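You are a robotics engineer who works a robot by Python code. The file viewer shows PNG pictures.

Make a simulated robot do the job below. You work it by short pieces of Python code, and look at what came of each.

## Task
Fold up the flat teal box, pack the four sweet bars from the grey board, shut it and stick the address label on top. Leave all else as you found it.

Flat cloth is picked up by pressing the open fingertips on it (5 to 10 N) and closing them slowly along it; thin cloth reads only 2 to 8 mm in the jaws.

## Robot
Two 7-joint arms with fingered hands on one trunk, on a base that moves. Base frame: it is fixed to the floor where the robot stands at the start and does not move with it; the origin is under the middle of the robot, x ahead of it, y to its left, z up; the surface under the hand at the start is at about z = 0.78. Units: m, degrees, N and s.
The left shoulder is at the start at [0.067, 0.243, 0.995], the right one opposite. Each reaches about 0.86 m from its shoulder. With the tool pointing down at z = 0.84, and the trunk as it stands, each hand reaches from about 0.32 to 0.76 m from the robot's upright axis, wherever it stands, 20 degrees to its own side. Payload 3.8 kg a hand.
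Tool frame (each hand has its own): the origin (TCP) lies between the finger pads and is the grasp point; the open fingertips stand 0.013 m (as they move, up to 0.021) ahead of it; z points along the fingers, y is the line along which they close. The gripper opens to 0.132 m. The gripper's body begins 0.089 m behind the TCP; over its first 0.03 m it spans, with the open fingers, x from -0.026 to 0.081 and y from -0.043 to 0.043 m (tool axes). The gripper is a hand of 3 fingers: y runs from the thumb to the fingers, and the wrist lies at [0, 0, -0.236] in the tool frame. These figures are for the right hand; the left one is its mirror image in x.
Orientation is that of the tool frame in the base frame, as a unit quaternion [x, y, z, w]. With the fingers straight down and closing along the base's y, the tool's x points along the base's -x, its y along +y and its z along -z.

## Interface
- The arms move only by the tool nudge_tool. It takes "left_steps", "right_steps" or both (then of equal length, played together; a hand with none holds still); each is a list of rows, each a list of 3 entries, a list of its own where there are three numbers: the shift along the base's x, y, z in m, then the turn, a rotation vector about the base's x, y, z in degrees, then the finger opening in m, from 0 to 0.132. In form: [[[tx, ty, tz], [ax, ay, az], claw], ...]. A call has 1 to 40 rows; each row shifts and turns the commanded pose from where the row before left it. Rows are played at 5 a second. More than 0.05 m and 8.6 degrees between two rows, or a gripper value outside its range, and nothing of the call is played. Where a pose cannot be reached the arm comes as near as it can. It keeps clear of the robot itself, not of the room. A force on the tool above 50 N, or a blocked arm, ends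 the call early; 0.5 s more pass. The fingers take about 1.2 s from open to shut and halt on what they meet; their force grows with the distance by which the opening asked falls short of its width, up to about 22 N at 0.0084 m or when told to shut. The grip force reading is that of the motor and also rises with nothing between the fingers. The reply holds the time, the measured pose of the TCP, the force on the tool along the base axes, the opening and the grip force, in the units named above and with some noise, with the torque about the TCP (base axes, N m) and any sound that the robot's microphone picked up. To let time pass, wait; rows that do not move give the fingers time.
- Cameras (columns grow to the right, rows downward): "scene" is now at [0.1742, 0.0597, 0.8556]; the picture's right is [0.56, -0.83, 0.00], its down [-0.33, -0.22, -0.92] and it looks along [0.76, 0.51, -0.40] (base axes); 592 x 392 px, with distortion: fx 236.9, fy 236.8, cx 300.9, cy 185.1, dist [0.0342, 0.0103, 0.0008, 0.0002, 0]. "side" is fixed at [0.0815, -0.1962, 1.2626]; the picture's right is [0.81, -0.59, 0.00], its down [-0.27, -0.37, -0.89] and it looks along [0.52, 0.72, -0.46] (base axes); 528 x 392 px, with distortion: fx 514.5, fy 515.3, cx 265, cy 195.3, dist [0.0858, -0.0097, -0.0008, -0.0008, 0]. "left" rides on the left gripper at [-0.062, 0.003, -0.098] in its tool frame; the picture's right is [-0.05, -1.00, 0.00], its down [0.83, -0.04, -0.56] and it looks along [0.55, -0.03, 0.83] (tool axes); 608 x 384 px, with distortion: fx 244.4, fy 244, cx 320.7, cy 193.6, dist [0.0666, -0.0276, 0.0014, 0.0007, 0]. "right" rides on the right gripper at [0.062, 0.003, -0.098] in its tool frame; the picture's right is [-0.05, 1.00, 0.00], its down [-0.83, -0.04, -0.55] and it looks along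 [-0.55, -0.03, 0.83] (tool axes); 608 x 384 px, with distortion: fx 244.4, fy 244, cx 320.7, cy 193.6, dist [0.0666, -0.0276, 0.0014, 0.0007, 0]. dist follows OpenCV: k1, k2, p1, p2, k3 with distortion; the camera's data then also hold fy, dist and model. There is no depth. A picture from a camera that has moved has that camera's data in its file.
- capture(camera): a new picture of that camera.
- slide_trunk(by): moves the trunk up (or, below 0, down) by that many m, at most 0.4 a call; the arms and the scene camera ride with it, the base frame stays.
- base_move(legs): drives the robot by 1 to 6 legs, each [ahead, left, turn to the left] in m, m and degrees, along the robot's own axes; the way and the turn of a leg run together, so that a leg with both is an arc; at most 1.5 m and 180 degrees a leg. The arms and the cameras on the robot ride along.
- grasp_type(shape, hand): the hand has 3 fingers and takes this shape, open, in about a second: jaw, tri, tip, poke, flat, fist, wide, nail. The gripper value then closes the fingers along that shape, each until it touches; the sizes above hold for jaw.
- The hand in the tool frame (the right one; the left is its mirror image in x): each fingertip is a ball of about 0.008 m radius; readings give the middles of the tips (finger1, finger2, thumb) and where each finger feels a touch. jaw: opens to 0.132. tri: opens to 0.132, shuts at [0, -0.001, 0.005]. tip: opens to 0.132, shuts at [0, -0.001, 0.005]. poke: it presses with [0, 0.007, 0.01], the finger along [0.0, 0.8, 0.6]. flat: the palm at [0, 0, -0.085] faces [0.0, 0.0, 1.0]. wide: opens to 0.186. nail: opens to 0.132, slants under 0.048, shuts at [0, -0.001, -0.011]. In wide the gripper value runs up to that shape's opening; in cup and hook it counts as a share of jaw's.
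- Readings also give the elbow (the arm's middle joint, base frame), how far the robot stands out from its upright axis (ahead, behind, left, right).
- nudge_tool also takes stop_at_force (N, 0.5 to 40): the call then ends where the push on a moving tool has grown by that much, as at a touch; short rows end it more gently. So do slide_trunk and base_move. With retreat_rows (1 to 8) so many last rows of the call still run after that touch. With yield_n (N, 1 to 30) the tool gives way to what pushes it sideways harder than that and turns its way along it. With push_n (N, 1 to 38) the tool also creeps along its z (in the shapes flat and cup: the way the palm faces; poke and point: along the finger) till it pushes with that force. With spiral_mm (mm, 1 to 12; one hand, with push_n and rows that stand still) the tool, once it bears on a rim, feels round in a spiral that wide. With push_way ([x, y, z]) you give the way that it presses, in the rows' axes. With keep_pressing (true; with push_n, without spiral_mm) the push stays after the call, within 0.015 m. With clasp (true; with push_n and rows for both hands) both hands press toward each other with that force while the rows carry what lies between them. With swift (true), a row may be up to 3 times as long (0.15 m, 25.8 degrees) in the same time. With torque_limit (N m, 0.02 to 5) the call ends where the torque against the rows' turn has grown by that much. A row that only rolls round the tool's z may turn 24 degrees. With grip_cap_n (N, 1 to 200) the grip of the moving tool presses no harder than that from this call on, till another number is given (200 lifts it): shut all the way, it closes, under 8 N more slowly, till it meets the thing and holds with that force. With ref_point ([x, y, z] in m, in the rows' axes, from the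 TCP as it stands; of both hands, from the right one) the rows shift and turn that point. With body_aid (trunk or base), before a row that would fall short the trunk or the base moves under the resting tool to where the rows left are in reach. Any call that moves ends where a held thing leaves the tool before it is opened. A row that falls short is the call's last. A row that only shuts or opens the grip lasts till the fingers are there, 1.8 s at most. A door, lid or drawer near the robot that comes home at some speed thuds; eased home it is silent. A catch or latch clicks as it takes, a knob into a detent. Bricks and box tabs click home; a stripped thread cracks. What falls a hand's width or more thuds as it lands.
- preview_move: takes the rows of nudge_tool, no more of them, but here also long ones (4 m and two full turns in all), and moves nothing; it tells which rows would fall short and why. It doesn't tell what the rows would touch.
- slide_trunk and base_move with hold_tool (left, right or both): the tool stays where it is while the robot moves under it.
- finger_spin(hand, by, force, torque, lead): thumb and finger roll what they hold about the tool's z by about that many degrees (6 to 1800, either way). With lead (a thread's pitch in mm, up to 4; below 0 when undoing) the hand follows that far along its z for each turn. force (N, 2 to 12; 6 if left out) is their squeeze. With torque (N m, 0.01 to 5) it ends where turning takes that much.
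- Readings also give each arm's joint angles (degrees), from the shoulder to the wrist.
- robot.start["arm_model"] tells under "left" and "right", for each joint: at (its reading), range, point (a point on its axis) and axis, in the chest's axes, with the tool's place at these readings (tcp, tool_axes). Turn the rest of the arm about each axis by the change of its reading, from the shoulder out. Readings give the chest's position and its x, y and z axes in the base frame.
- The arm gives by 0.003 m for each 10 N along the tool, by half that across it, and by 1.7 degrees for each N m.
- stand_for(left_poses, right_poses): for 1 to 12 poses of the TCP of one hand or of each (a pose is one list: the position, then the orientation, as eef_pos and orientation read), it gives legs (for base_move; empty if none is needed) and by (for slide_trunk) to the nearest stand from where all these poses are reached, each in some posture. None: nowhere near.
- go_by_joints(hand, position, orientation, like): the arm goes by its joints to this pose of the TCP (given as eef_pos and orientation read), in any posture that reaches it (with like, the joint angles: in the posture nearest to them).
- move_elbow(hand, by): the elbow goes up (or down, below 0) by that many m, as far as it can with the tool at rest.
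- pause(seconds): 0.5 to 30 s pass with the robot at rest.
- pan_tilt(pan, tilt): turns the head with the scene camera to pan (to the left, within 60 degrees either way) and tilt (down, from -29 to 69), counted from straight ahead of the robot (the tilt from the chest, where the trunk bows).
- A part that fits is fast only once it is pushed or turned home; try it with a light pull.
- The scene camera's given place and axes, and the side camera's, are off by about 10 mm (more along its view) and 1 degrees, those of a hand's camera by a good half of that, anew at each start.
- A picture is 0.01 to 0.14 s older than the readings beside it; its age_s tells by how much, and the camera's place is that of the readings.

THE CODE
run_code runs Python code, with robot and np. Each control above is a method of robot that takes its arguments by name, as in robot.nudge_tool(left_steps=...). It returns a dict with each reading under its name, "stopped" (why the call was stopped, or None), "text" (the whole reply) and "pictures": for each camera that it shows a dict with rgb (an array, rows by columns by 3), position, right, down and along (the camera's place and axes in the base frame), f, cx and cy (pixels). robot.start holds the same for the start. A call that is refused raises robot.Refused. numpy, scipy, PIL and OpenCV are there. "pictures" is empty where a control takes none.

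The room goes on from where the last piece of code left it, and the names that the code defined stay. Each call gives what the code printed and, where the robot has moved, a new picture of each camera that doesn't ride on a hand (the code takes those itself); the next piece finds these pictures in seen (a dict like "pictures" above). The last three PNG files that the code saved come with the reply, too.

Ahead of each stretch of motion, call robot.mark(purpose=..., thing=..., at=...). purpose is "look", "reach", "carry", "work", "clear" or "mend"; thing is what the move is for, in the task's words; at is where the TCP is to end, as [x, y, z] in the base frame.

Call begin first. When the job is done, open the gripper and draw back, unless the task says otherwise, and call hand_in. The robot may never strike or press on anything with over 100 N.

Request:
begin()

```text
The code runs in /workdir/runs/start0.
time: 0.0
left_eef_pos: [0.2617, 0.405, 0.9162]
left_orientation: [-0.001, 1.0, 0.001, 0.0]
left_contact_force: [0.4, -0.6, 0.8]
left_ft_torque: [-0.02, 0.03, 0.01]
left_finger_gap: 0.1318
left_grasp_force: 0.0
left_shape: jaw
left_fingertips: [[-0.0123, 0.0741, 0.0054], [0.0119, 0.0739, 0.0052], [0.0008, -0.075, 0.0043]]
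left_joint angles: [-17.3, 85.6, 85.3, 133.5, -62.7, 115.2, -47.3]
left_elbow: [0.0531, 0.5672, 1.0165]
right_eef_pos: [0.3677, 0.0525, 0.9046]
right_orientation: [0.001, 1.0, 0.0, 0.001]
right_contact_force: [0.5, 1.1, 0.2]
right_ft_torque: [0.03, -0.03, 0.01]
right_finger_gap: 0.1318
right_grasp_force: 0.0
right_shape: jaw
right_fingertips: [[0.0123, 0.0742, 0.0062], [-0.0122, 0.0735, 0.006], [0.0003, -0.0748, 0.0035]]
right_joint angles: [126.1, 31.5, -56.9, 108.2, 102.0, -106.7, 17.2]
right_elbow: [0.424, -0.2271, 1.0472]
trunk travel left (down, up): [-0.3, 0.182]
robot x, y, heading: [-0.0049, -0.0004, -0.1]
stands out: [0.487, 0.289, 0.635, 0.308]
chest position: [0.0548, -0.0004, 1.0011]
chest axes: [[0.8433, 0.0, -0.5375], [0.0, 1.0, 0.0], [0.5375, 0.0, 0.8433]]
head pan, tilt: [34.1, 23.4]
at 0 s; pictures: scene, side
```

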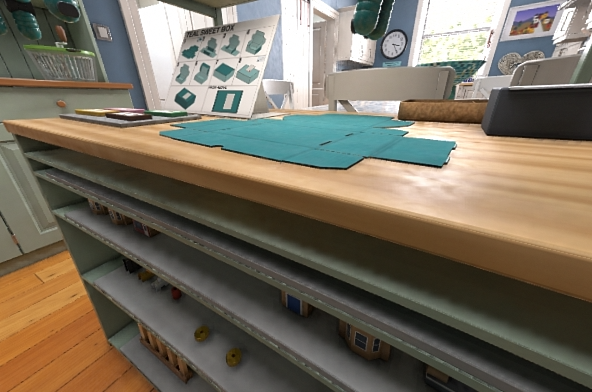

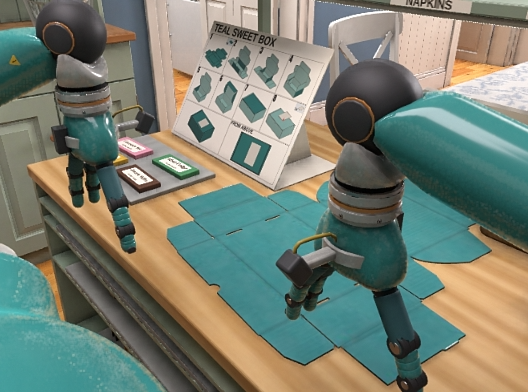

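```python
from PIL import Image
import cv2, json
print(robot.start.keys())
print(robot.start['arm_model'])
P={}
for c in ['scene','side','left','right']:
    r=robot.capture(camera=c)
    p=r['pictures'][c]; P[c]=p
    print(c,{k:v for k,v in p.items() if k!='rgb'})
def save(name,p,scale=2,crop=None):
    im=p['rgb'] if isinstance(p,dict) else p
    if crop: im=im[crop[1]:crop[3],crop[0]:crop[2]]
    im=cv2.resize(im,None,fx=scale,fy=scale,interpolation=cv2.INTER_CUBIC)
    Image.fromarray(im).save(name)
save('l.png',P['left']);save('r.png',P['right']);save('s.png',P['side'],5,(160,10,350,200))
```

```text
dict_keys(['stopped', 'text', 'time', 'left_eef_pos', 'left_orientation', 'left_contact_force', 'left_ft_torque', 'left_finger_gap', 'left_grasp_force', 'left_shape', 'left_fingertips', 'left_joint angles', 'left_elbow', 'right_eef_pos', 'right_orientation', 'right_contact_force', 'right_ft_torque', 'right_finger_gap', 'right_grasp_force', 'right_shape', 'right_fingertips', 'right_joint angles', 'right_elbow', 'trunk travel left (down, up)', 'robot x, y, heading', 'stands out', 'chest position', 'chest axes', 'head pan, tilt', 'pictures', 'arm_model'])
{'left': {'at': [-17.32, 85.59, 85.27, 133.54, -62.74, 115.16, -47.34], 'range': [[-66.0, 170.0], [-23.0, 147.0], [-147.0, 147.0], [2.0, 144.0], [-164.0, 164.0], [-115.0, 115.0], [-172.0, 172.0]], 'point': [[0.02, 0.1739, 0.0], [0.0139, 0.2426, 0.0009], [0.0033, 0.3386, -0.005], [-0.0109, 0.5653, 0.0087], [0.0256, 0.5301, 0.0946], [0.0929, 0.406, 0.2395], [0.1225, 0.406, 0.1931]], 'axis': [[0.0, -0.9553, -0.2955], [0.9547, 0.088, -0.2843], [0.1096, -0.9921, 0.061], [0.9286, 0.0803, -0.3622], [-0.3324, 0.6136, -0.7162], [0.5718, 0.735, 0.3643], [-0.5375, 0.0002, 0.8433]], 'slides': [False, False, False, False, False, False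, False], 'tcp': [0.2199, 0.4059, 0.0402], 'tool_axes': [[-0.8433, 0.0004, -0.5375], [0.0005, 1.0, 0.0001], [0.5375, -0.0002, -0.8433]]}, 'right': {'at': [126.09, 31.53, -56.89, 108.24, 102.01, -106.67, 17.16], 'range': [[-66.0, 170.0], [-23.0, 147.0], [-147.0, 147.0], [2.0, 144.0], [-164.0, 164.0], [-115.0, 115.0], [-172.0, 172.0]], 'point': [[0.02, -0.1739, 0.0], [0.0365, -0.2333, 0.031], [0.1122, -0.2399, 0.0908], [0.2843, -0.2274, 0.2392], [0.2676, -0.1334, 0.2679], [0.1884, 0.052, 0.2861], [0.218, 0.052, 0.2398]], 'axis': [[0.0, -0.9553, 0.2955], [0.5891, -0.2388, -0.772], [0.7829, -0.0679, 0.6185], [-0.6028, -0.3292, 0.7269], [-0.3915, 0.9158, 0.0901], [0.8055, 0.2937, 0.5147], [0.5385, -0.0002, -0.8427]], 'slides': [False, False, False, False, False, False, False], 'tcp': [0.3156, 0.0519, 0.087], 'tool_axes': [[-0.8427, 0.0014, -0.5385], [0.0012, 1.0, 0.0006], [0.5385, -0.0002, -0.8427]]}}
scene {'position': array([0.1742, 0.0597, 0.8556]), 'right': array([ 0.5605, -0.8282,  0.    ]), 'down': array([-0.3292, -0.2228, -0.9176]), 'along': array([ 0.76  ,  0.5143, -0.3975]), 'f': 236.9, 'cx': 300.9, 'cy': 185.1, 'fy': 236.8, 'dist': array([0.0342, 0.0103, 0.0008, 0.0002, 0.    ]), 'model': 'radial', 'age_s': 0.044}
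side {'position': array([ 0.0815, -0.1962,  1.2626]), 'right': array([ 0.8077, -0.5896,  0.    ]), 'down': array([-0.2711, -0.3714, -0.888 ]), 'along': array([ 0.5236,  0.7172, -0.4598]), 'f': 514.5, 'cx': 265.0, 'cy': 195.3, 'fy': 515.3, 'dist': array([ 0.0858, -0.0097, -0.0008, -0.0008,  0.    ]), 'model': 'radial', 'age_s': 0.055}
left {'position': array([0.3254, 0.4093, 1.0149]), 'right': array([ 5.150e-02, -9.987e-01,  7.000e-04]), 'down': array([-0.8305, -0.0425,  0.5554]), 'along': array([-0.5546, -0.0292, -0.8316]), 'f': 244.4, 'cx': 320.7, 'cy': 193.6, 'fy': 244.0, 'dist': array([ 0.0666, -0.0276,  0.0014,  0.0007,  0.    ]), 'model': 'radial', 'age_s': 0.041}
right {'position': array([0.3046, 0.0559, 1.0022]), 'right': array([ 0.0529,  0.9986, -0.0012]), 'down': array([ 0.8301, -0.0433,  0.5559]), 'along': array([ 0.5551, -0.0304, -0.8312]), 'f': 244.4, 'cx': 320.7, 'cy': 193.6, 'fy': 244.0, 'dist': array([ 0.0666, -0.0276,  0.0014,  0.0007,  0.    ]), 'model': 'radial', 'age_s': 0.056}
at 0 s; pictures: l.png, r.png, s.png
```

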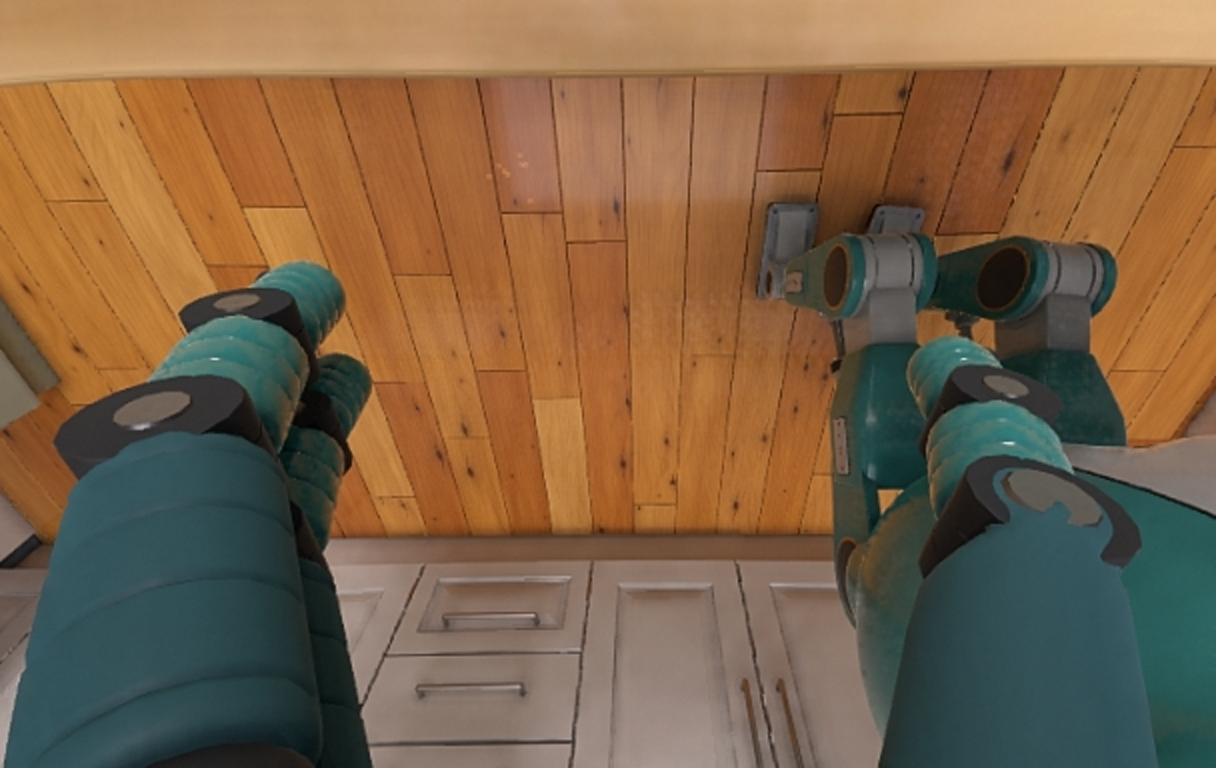

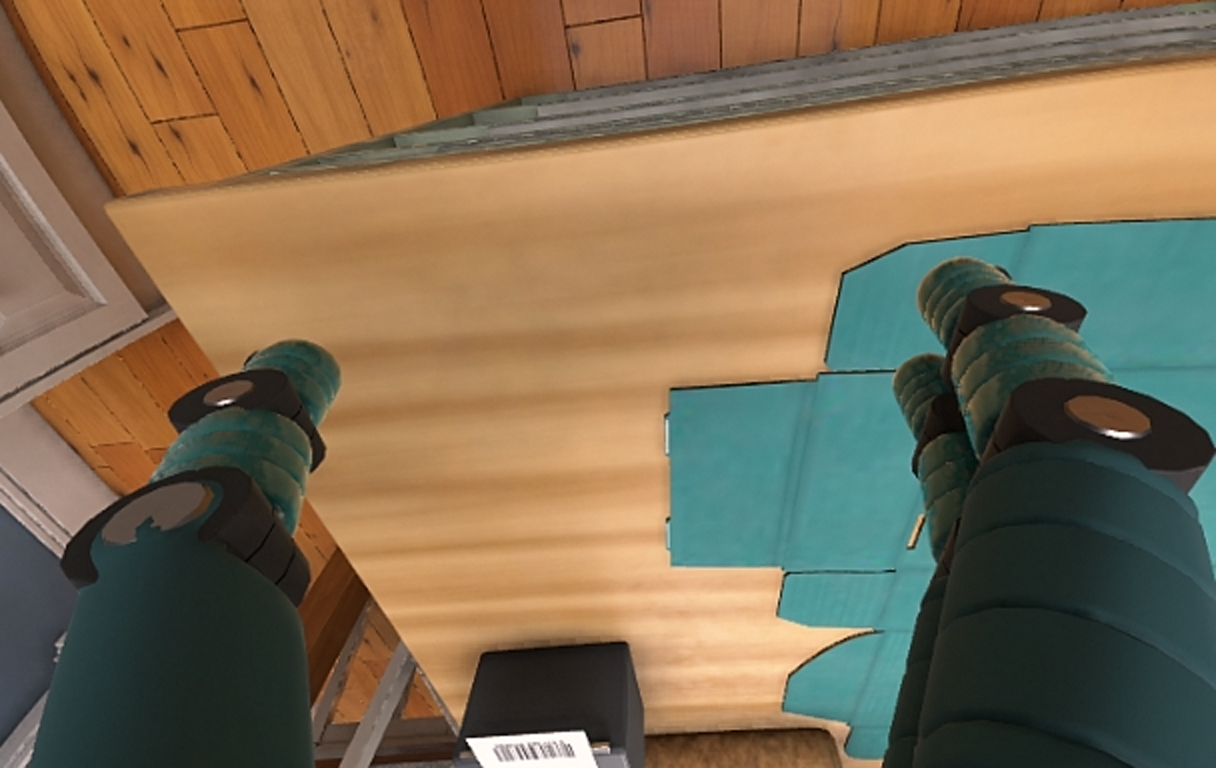

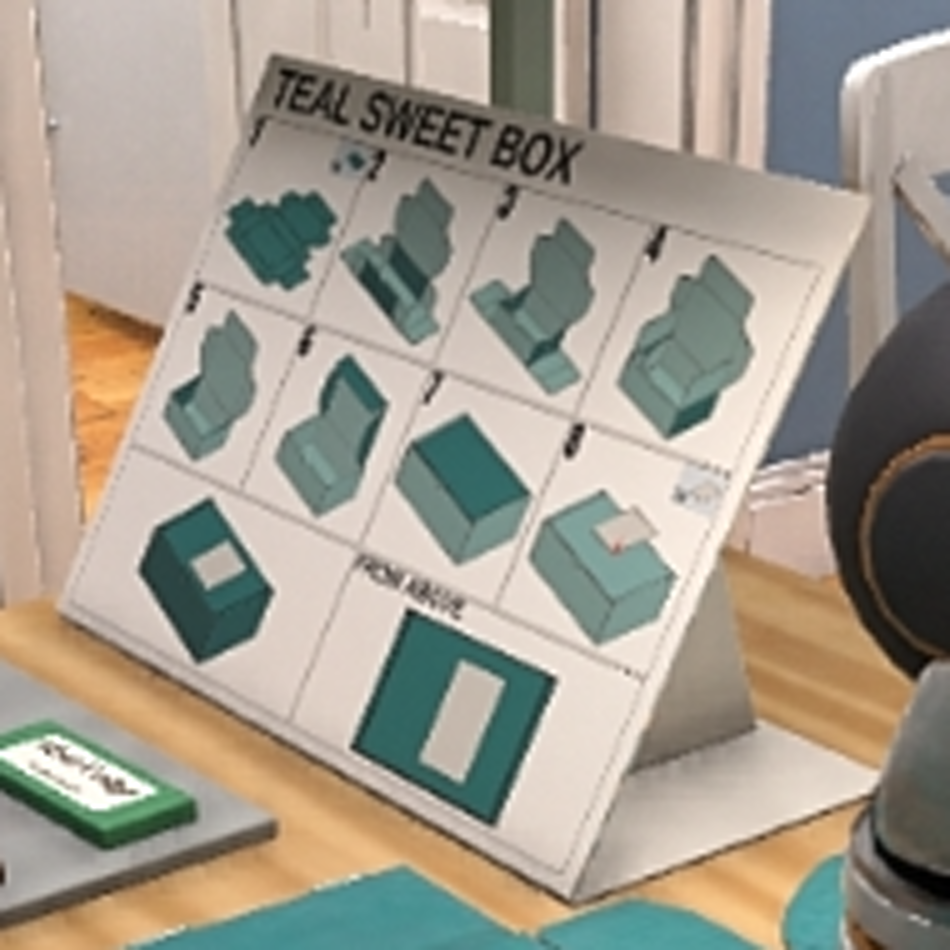

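```python
def cap(c,n=1):
    ims=[]
    for i in range(n):
        p=robot.capture(camera=c)['pictures'][c]; ims.append(p['rgb'].astype(float))
    p=dict(p); p['rgb']=np.clip(np.mean(ims,0),0,255).astype(np.uint8)
    return p
S0=cap('side',6); C0=cap('scene',6); R0=cap('right',4)
save('s.png',S0,3)
save('c.png',C0,4,(40,0,320,180))
save('c2.png',C0,4,(300,20,592,200))
```

```text
at 0 s; pictures: s.png, c.png, c2.png
```

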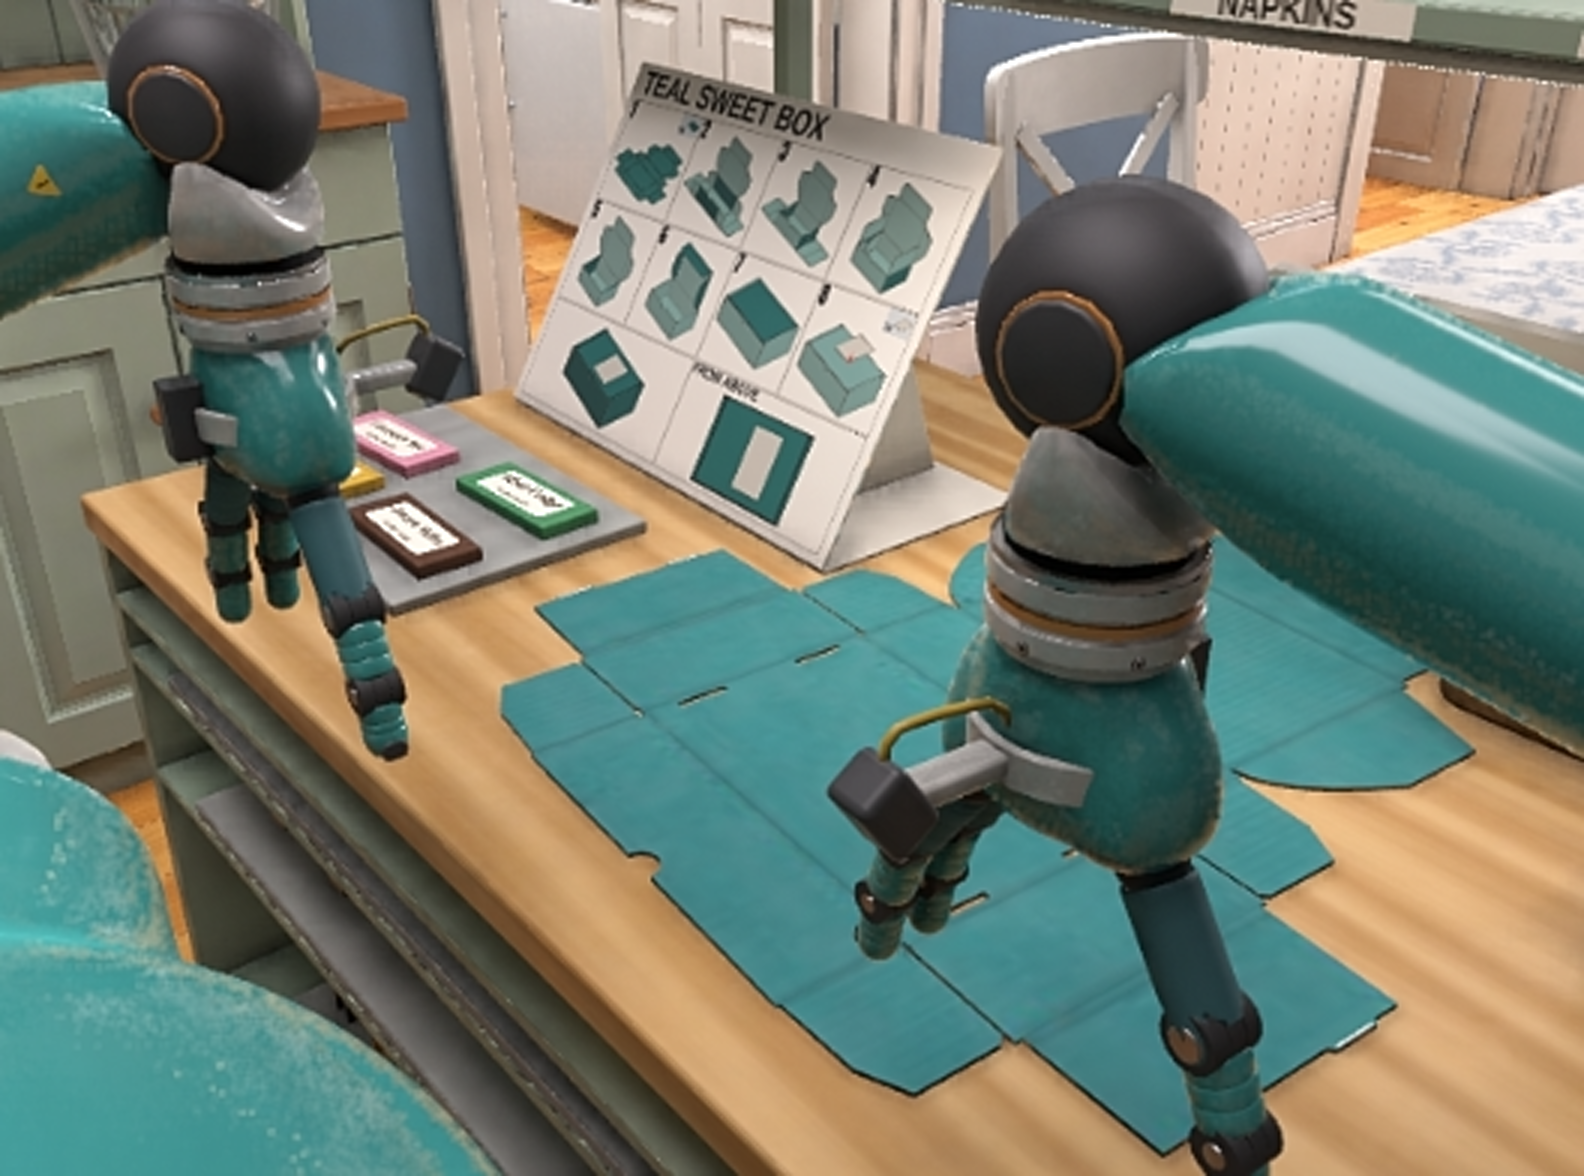

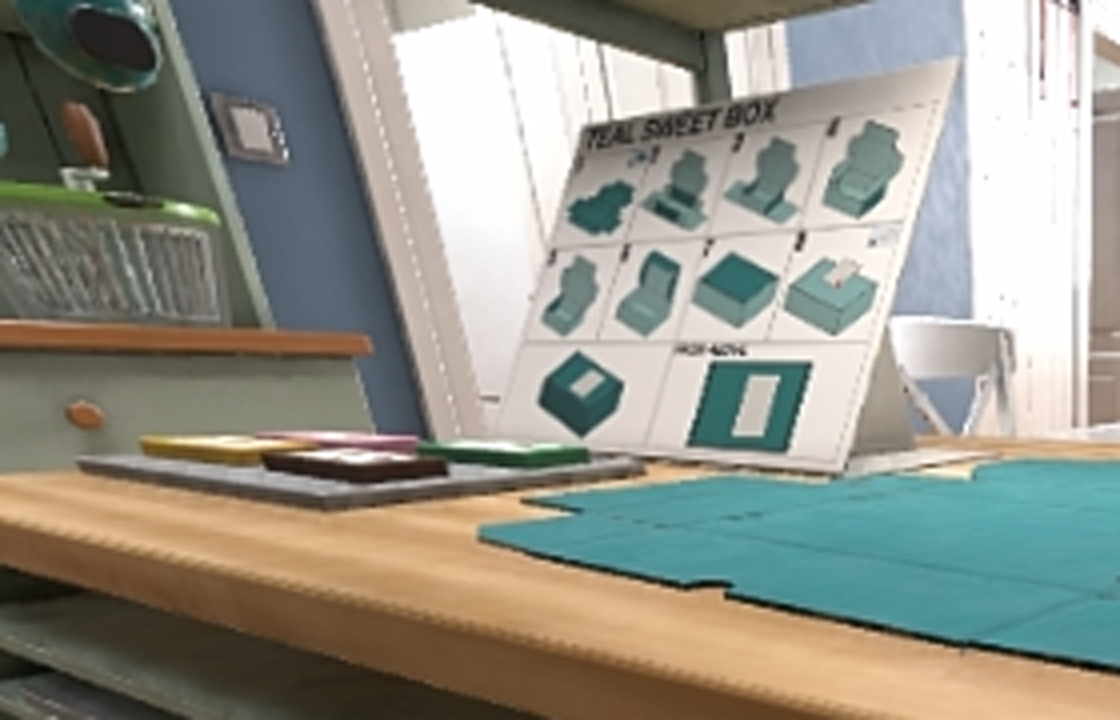

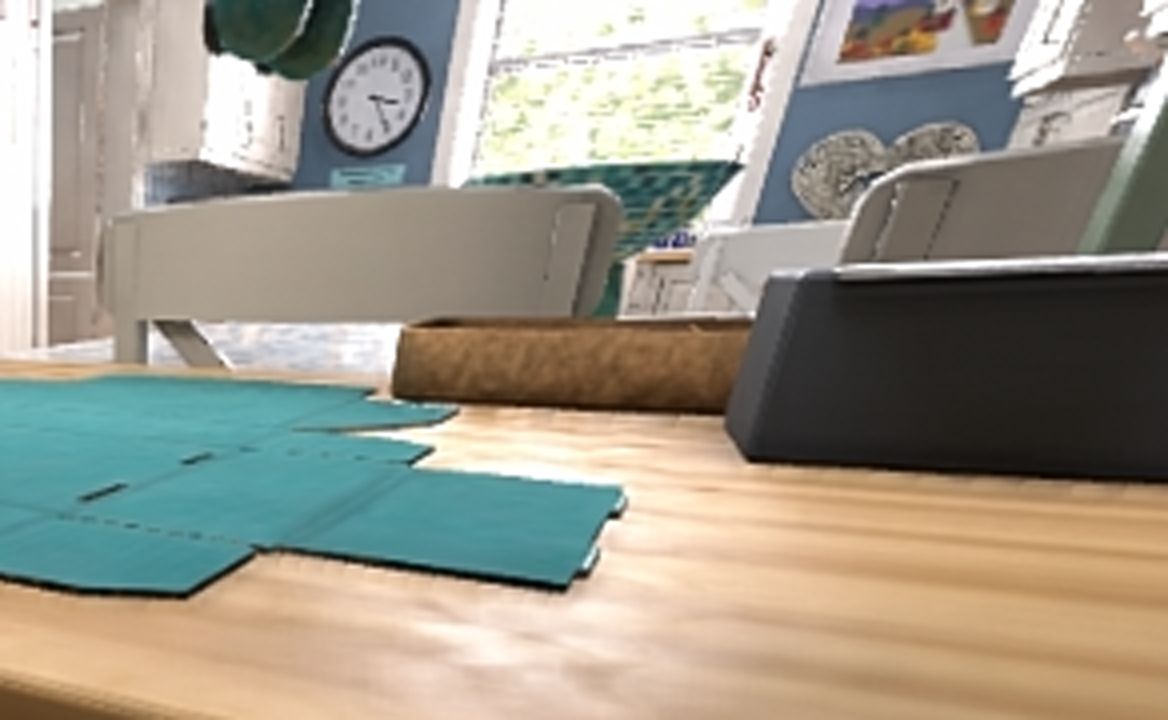

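```python
from scipy.spatial.transform import Rotation as Rot
def camR(p): return np.array([p['right'],p['down'],p['along']],float)
def K(p): return np.array([[p['f'],0,p['cx']],[0,p['fy'],p['cy']],[0,0,1.]])
def proj(p,X):
    X=np.asarray(X,float); sh=X.shape[:-1]
    Y=(X.reshape(-1,3)-p['position'])@camR(p).T
    x=Y[:,0]/Y[:,2]; y=Y[:,1]/Y[:,2]; k1,k2,p1,p2,k3=p['dist']
    r2=x*x+y*y; rad=1+k1*r2+k2*r2**2+k3*r2**3
    xd=x*rad+2*p1*x*y+p2*(r2+2*x*x); yd=y*rad+p1*(r2+2*y*y)+2*p2*x*y
    uv=np.stack([p['f']*xd+p['cx'],p['fy']*yd+p['cy']],1)
    uv[(Y[:,2]<=0.005)|(r2>3.2)]=-1e4
    return uv.reshape(sh+(2,))
def ray(p,uv):
    uv=np.asarray(uv,float).reshape(-1,1,2)
    n=cv2.undistortPointsIter(uv,K(p),np.array(p['dist'],float),None,None,(3,50,1e-9)).reshape(-1,2)
    d=np.c_[n,np.ones(len(n))]@camR(p)
    return d/np.linalg.norm(d,axis=1,keepdims=True)
def hit(p,uv,z=0.78):
    d=ray(p,uv); t=(z-p['position'][2])/d[:,2]
    return p['position']+d*t[:,None]
def ortho(p,x0,x1,y0,y1,z=0.78,res=0.0005,grid=0.05):
    # picture: up = +x, left = +y
    xs=np.arange(x1,x0,-res); ys=np.arange(y1,y0,-res)
    X,Y=np.meshgrid(xs,ys,indexing='ij')
    uv=proj(p,np.stack([X,Y,np.full_like(X,z)],-1)).astype(np.float32)
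    im=cv2.remap(p['rgb'],uv[...,0],uv[...,1],cv2.INTER_CUBIC)
    im=np.ascontiguousarray(im)
    if grid:
        ov=im.copy()
        for x in np.arange(np.ceil(x0/grid)*grid,x1,grid):
            r=int(round((x1-x)/res)); cv2.line(ov,(0,r),(im.shape[1],r),(255,255,0),1); cv2.putText(im,'%.2f'%x,(2,r-2),0,0.45,(255,0,0),1); cv2.putText(ov,'%.2f'%x,(2,r-2),0,0.45,(255,0,0),1)
        for y in np.arange(np.ceil(y0/grid)*grid,y1,grid):
            c=int(round((y1-y)/res)); cv2.line(ov,(c,0),(c,im.shape[0]),(255,255,0),1); cv2.putText(im,'%.2f'%y,(c+2,12),0,0.45,(255,0,0),1);cv2.putText(ov,'%.2f'%y,(c+2,12),0,0.45,(255,0,0),1)
        im=cv2.addWeighted(im,0.7,ov,0.3,0)
    return im
Image.fromarray(ortho(S0,0.2,0.9,-0.1,0.8,res=0.0007)).save('o1.png')
Image.fromarray(ortho(R0,0.2,0.9,-0.4,0.5,res=0.0007)).save('o2.png')
Image.fromarray(ortho(C0,0.2,0.9,-0.1,0.8,res=0.0007)).save('o3.png')
```

```text
at 0 s; pictures: o1.png, o2.png, o3.png
```

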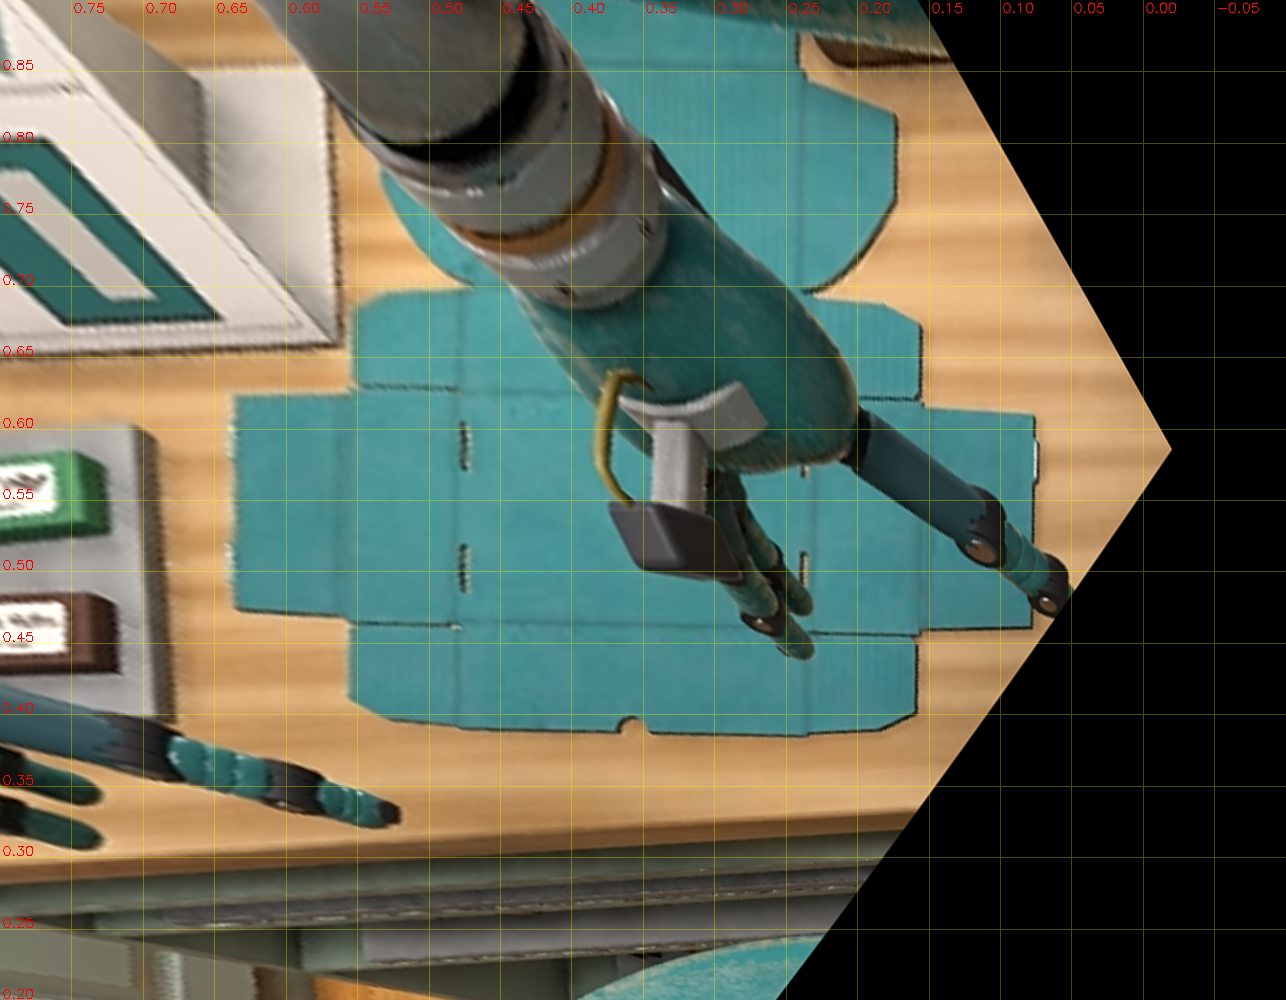

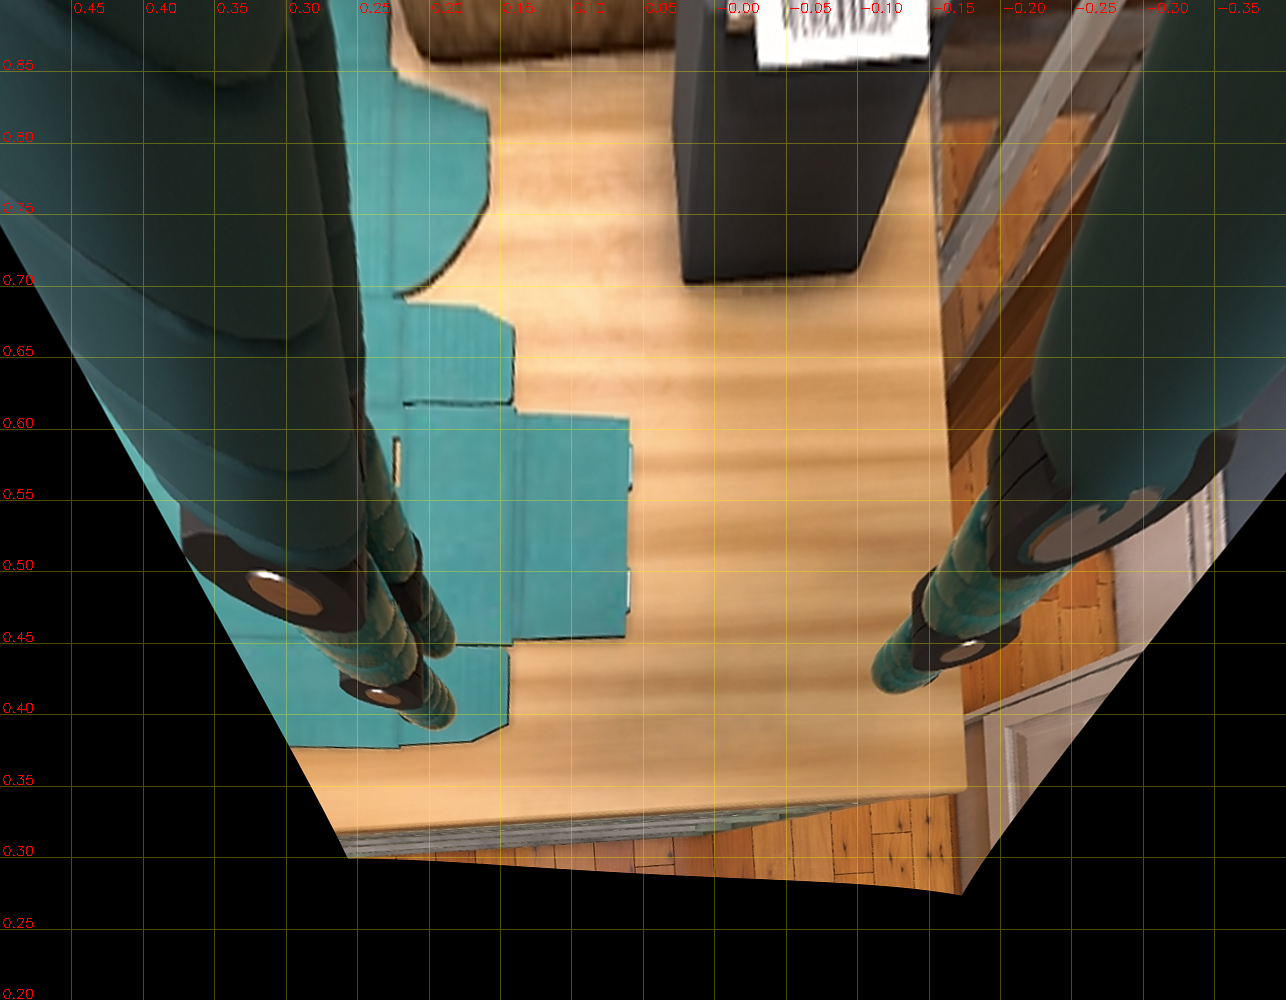

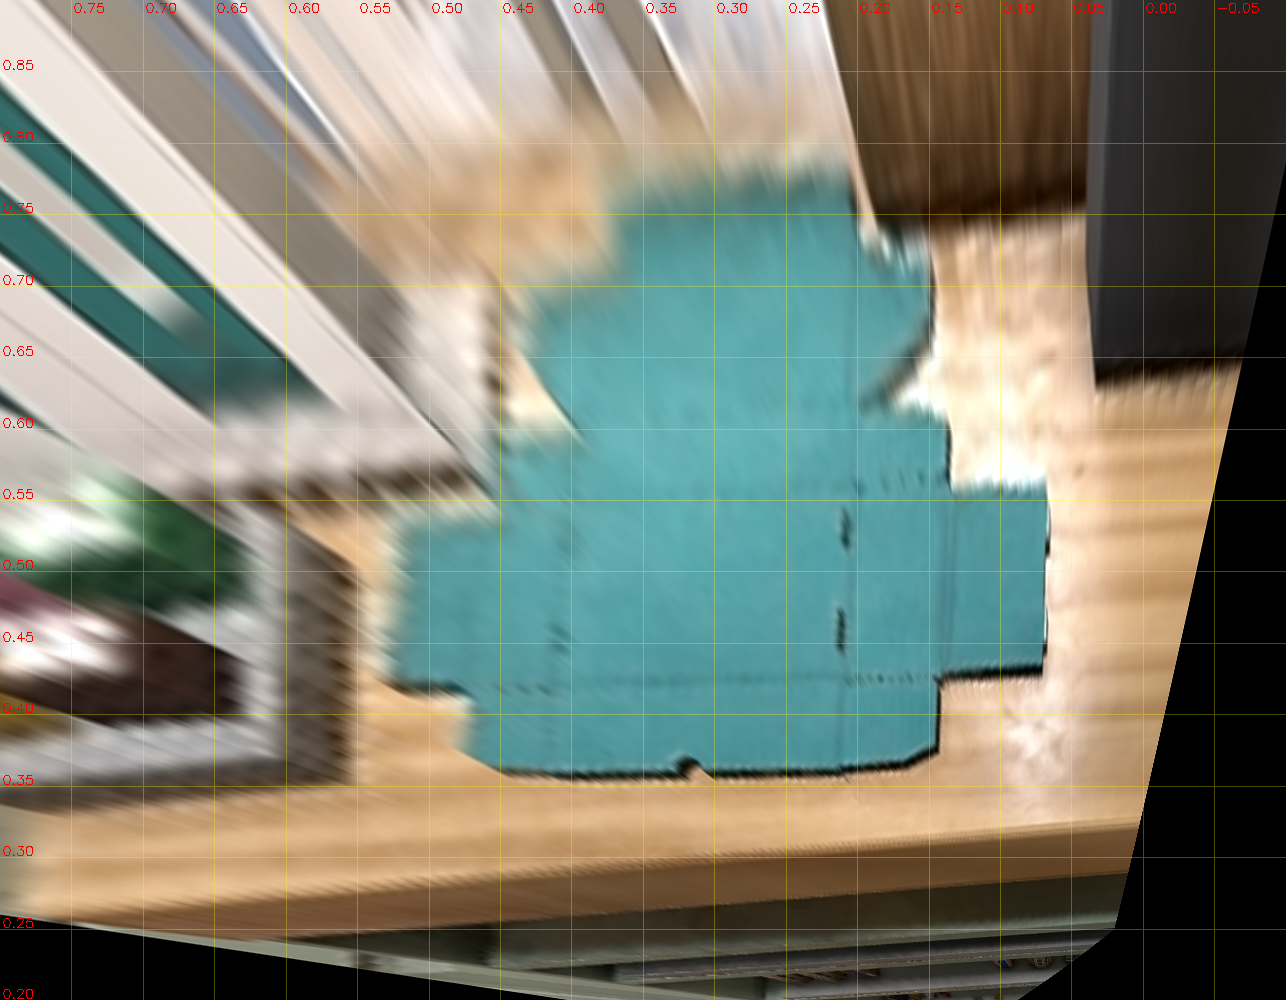

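```python
robot.mark(purpose='look',thing='shelf over the table and the address label',at=[0.3677,0.0525,0.9046])
r=robot.pan_tilt(pan=12,tilt=0)
print(r['text'])
C1=cap('scene',4)
save('c.png',C1,2.5)
print({k:v for k,v in C1.items() if k!='rgb'})
L0=P['left']
print(hit(L0,[[28,193],[0,152],[0,210],[160,268],[400,268]],0.0))
```

```text
time: 1.3
left_eef_pos: [0.2617, 0.405, 0.9162]
left_orientation: [-0.001, 1.0, 0.001, 0.0]
left_contact_force: [-0.7, 0.1, 0.4]
left_ft_torque: [0.01, -0.03, 0.0]
left_finger_gap: 0.1318
left_grasp_force: 0.1
left_shape: jaw
left_fingertips: [[-0.0123, 0.0741, 0.0054], [0.0119, 0.0739, 0.0052], [0.0008, -0.075, 0.0043]]
left_joint angles: [-17.3, 85.6, 85.3, 133.5, -62.7, 115.2, -47.3]
left_elbow: [0.0531, 0.5672, 1.0165]
right_eef_pos: [0.3677, 0.0525, 0.9046]
right_orientation: [0.001, 1.0, 0.0, 0.001]
right_contact_force: [-0.1, -0.3, -0.5]
right_ft_torque: [0.0, 0.01, 0.0]
right_finger_gap: 0.1318
right_grasp_force: 0.0
right_shape: jaw
right_fingertips: [[0.0123, 0.0742, 0.0062], [-0.0122, 0.0735, 0.006], [0.0003, -0.0748, 0.0035]]
right_joint angles: [126.1, 31.5, -56.9, 108.2, 102.0, -106.7, 17.2]
right_elbow: [0.424, -0.2271, 1.0472]
trunk travel left (down, up): [-0.3, 0.182]
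robot x, y, heading: [-0.0049, -0.0004, -0.1]
stands out: [0.487, 0.289, 0.635, 0.308]
chest position: [0.0548, -0.0004, 1.0011]
chest axes: [[0.8432, 0.0, -0.5375], [0.0, 1.0, 0.0], [0.5375, 0.0, 0.8432]]
head pan, tilt: [12.0, 0.0]
{'position': array([0.189 , 0.0218, 0.8994]), 'right': array([ 0.2076, -0.9782,  0.    ]), 'down': array([ 2.e-04,  0.e+00, -1.e+00]), 'along': array([9.782e-01, 2.076e-01, 2.000e-04]), 'f': 236.9, 'cx': 300.9, 'cy': 185.1, 'fy': 236.8, 'dist': array([0.0342, 0.0103, 0.0008, 0.0002, 0.    ]), 'model': 'radial', 'age_s': 0.052}
[[-0.4169998   1.77596647  0.        ]
 [-0.20224061  1.77810142  0.        ]
 [-0.5299209   1.98296219  0.        ]
 [-0.94251142  1.31925111  0.        ]
 [-0.87813857 -0.14324176  0.        ]]
at 1 s; pictures: scene, side, c.png
```

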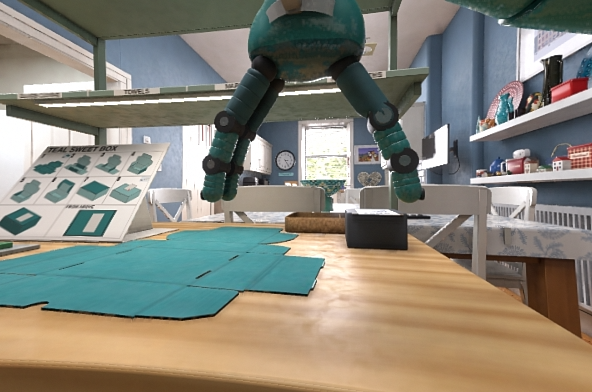

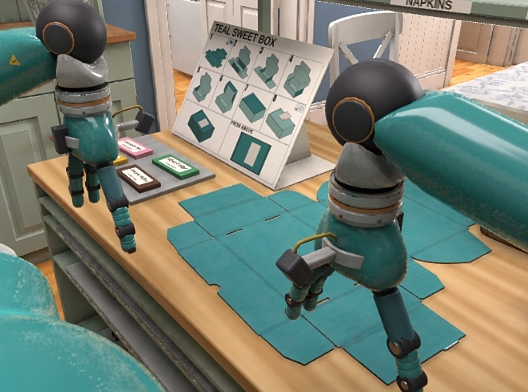

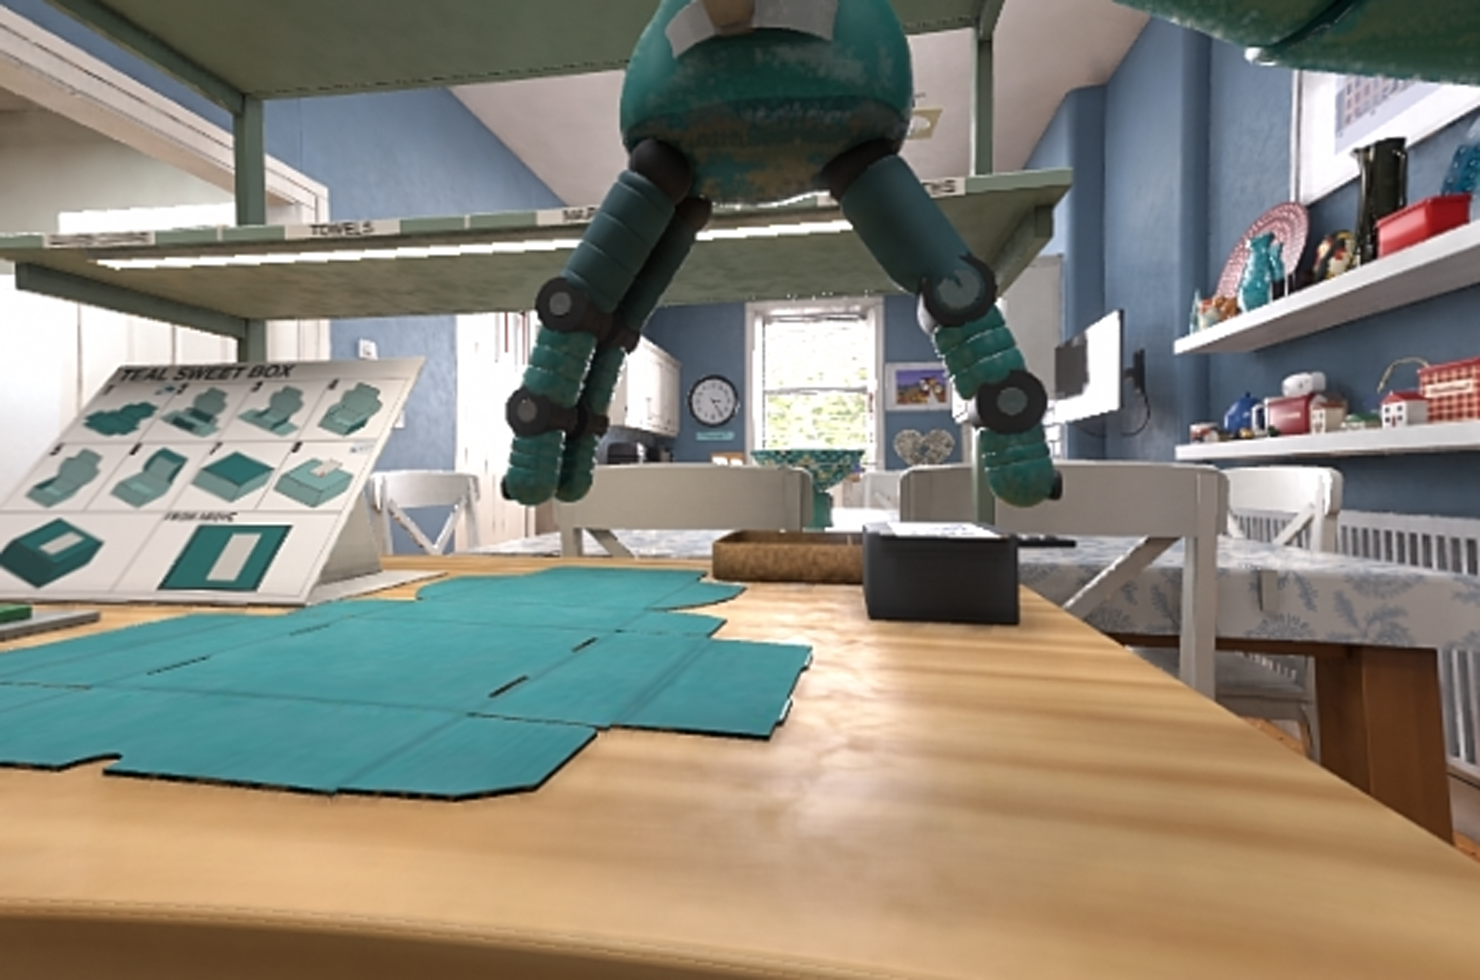

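```python
def tri(*obs):
    A=np.zeros((3,3));b=np.zeros(3);L=[]
    for p,uv in obs:
        d=ray(p,uv)[0];M=np.eye(3)-np.outer(d,d);A+=M;b+=M@p['position'];L.append((M,p['position']))
    X=np.linalg.solve(A,b)
    return X.round(4),[round(float(np.linalg.norm(M@(X-o))),4) for M,o in L]
print('napkins BL',tri((S0,[1172/3,18/3]),(C1,[537/2.5,223/2.5])))
print('card TR',tri((S0,[1000/3,148/3]),(C1,[425/2.5,357/2.5])))
print('card BR',tri((S0,[823/3,570/3]),(C1,[305/2.5,604/2.5])))
print('card TL',tri((S0,[642/3,62/3]),(C1,[119/2.5,363/2.5])))
print('ear corner',tri((S0,[917/3,1093/3]),(C1,[535/2.5,788/2.5]),(R0,[843/2,273/2])))
print('inner near corner',tri((S0,[1163/3,1153/3]),(C1,[769/2.5,737/2.5]),(R0,[671/2,389/2])))
print('inner far corner',tri((S0,[1396/3,1005/3]),(C1,[812/2.5,646/2.5]),(R0,[671/2,566/2])))
print('printer bottom L',tri((C1,[868/2.5,619/2.5]),(R0,[627/2,643/2])))
print('printer bottom R',tri((C1,[1019/2.5,623/2.5]),(R0,[483/2,653/2])))
print('label L',tri((C1,[879/2.5,536/2.5]),(R0,[584/2,731/2])))
print('label R',tri((C1,[1003/2.5,537/2.5]),(R0,[467/2,738/2])))
for uv in [[1073/2.5,185/2.5],[40/2.5,248/2.5],[300/2.5,238/2.5]]:
    print(hit(C1,uv,1.135))
save('a.png',C1,8,(185,130,260,215))
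save('b.png',C1,8,(335,195,425,255))
# rectified card
src=np.float32([[642,62],[1000,148],[823,570],[516,398]])/3
dst=np.float32([[0,0],[1200,0],[1200,1000],[0,1000]])
Hm=cv2.getPerspectiveTransform(src-0.33,dst)
Image.fromarray(cv2.warpPerspective(S0['rgb'],Hm,(1200,1000),flags=cv2.INTER_CUBIC)).save('card.png')
```

```text
napkins BL (array([0.7428, 0.3715, 1.1488]), [0.0059, 0.0059])
card TR (array([0.8397, 0.5907, 1.036 ]), [0.0084, 0.0084])
card BR (array([0.6884, 0.5919, 0.759 ]), [0.0054, 0.0054])
card TL (array([0.8298, 1.0453, 1.037 ]), [0.008, 0.008])
ear corner (array([0.3963, 0.1501, 0.7797]), [0.0078, 0.0036, 0.0048])
inner near corner (array([0.4547, 0.0696, 0.7811]), [0.0076, 0.0051, 0.0057])
inner far corner (array([0.606 , 0.0675, 0.7778]), [0.0081, 0.0067, 0.0073])
printer bottom L (array([0.7358, 0.0255, 0.7605]), [0.0059, 0.0059])
printer bottom R (array([ 0.7298, -0.0991,  0.7673]), [0.0063, 0.0063])
label L (array([0.6722, 0.0098, 0.8475]), [0.013, 0.013])
label R (array([ 0.6943, -0.0804,  0.8439]), [0.0065, 0.0065])
[[ 0.74519756 -0.13775755  1.135     ]]
[[0.70237543 0.9264987  1.135     ]]
[[0.71330449 0.61663506 1.135     ]]
at 1 s; pictures: a.png, b.png, card.png
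```

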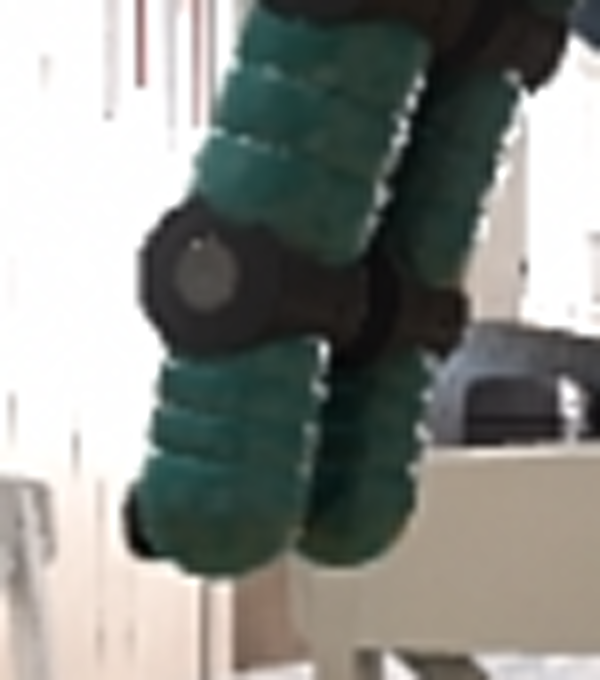

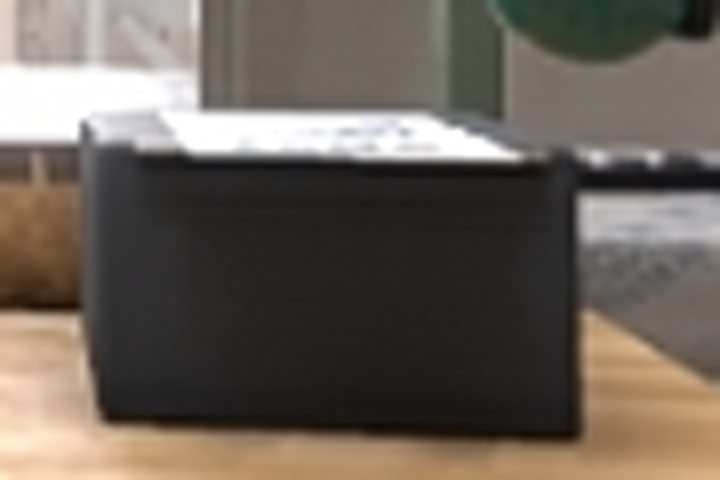

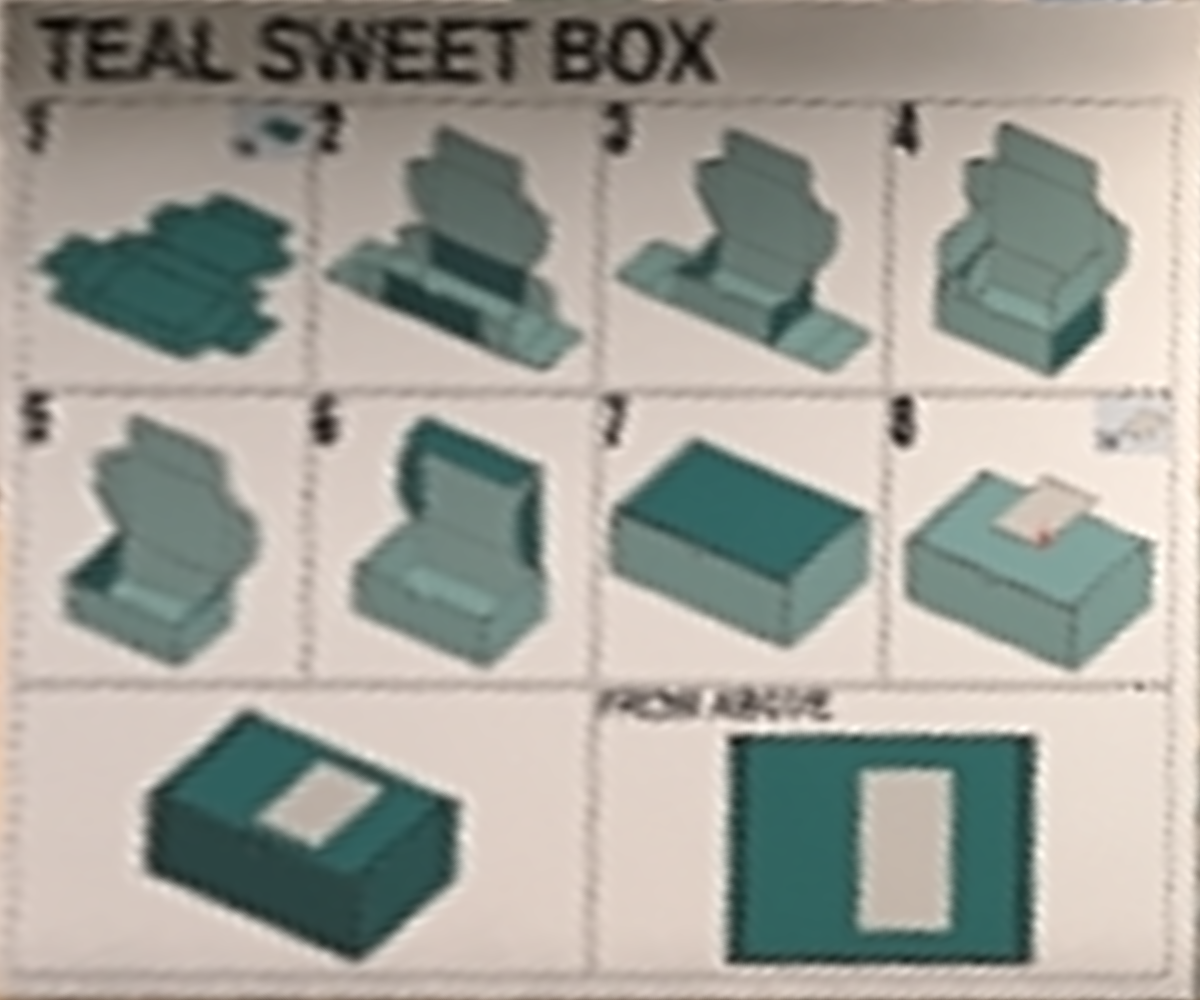

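```python
def show(r,sides=('left','right')):
    global last
    last=r
    print('t',r['time'],'stopped',r['stopped'])
    for s in sides:
        print(s,'pos',r[s+'_eef_pos'],'q',r[s+'_orientation'],'F',r[s+'_contact_force'],'gap',r[s+'_finger_gap'],'grip',r[s+'_grasp_force'],r[s+'_shape'],'J',r[s+'_joint angles'])
    known=('time:','left_','right_','trunk travel','robot x','stands out','chest ','head pan')
    for ln in r['text'].split('\n'):
        if not ln.startswith(known) or 'touch' in ln or 'mean' in ln: print('  >>',ln)
robot.mark(purpose='reach',thing='flat teal box',at=[0.3677,0.0525,1.07])
r=robot.slide_trunk(by=0.165)
print(r['text']); last=r
```

```text
time: 4.0
left_eef_pos: [0.263, 0.4053, 1.0809]
left_orientation: [0.001, 1.0, 0.0, -0.003]
left_contact_force: [0.5, -0.5, 0.4]
left_ft_torque: [-0.02, 0.0, 0.01]
left_finger_gap: 0.1318
left_grasp_force: 0.0
left_shape: jaw
left_fingertips: [[-0.0123, 0.0741, 0.0054], [0.0119, 0.0739, 0.0052], [0.0008, -0.075, 0.0043]]
left_joint angles: [-2.5, 92.5, 44.4, 126.5, -68.5, 112.4, -48.6]
left_elbow: [0.0441, 0.5615, 1.195]
right_eef_pos: [0.3692, 0.0525, 1.0683]
right_orientation: [0.0, 1.0, -0.001, -0.001]
right_contact_force: [0.0, 0.2, 0.4]
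right_ft_torque: [0.01, 0.0, 0.01]
right_finger_gap: 0.1318
right_grasp_force: 0.2
right_shape: jaw
right_fingertips: [[0.0123, 0.0742, 0.0062], [-0.0122, 0.0735, 0.006], [0.0003, -0.0748, 0.0035]]
right_joint angles: [102.8, 25.5, -54.8, 97.9, 95.9, -108.1, 5.2]
right_elbow: [0.3671, -0.2327, 1.2103]
trunk travel left (down, up): [-0.465, 0.017]
robot x, y, heading: [-0.0048, -0.0004, -0.1]
stands out: [0.436, 0.28, 0.633, 0.312]
chest position: [-0.002, -0.0005, 1.169]
chest axes: [[0.9791, -0.0001, -0.2035], [0.0001, 1.0, -0.0001], [0.2035, 0.0001, 0.9791]]
head pan, tilt: [12.0, 0.0]
at 4 s; pictures: scene, side
```

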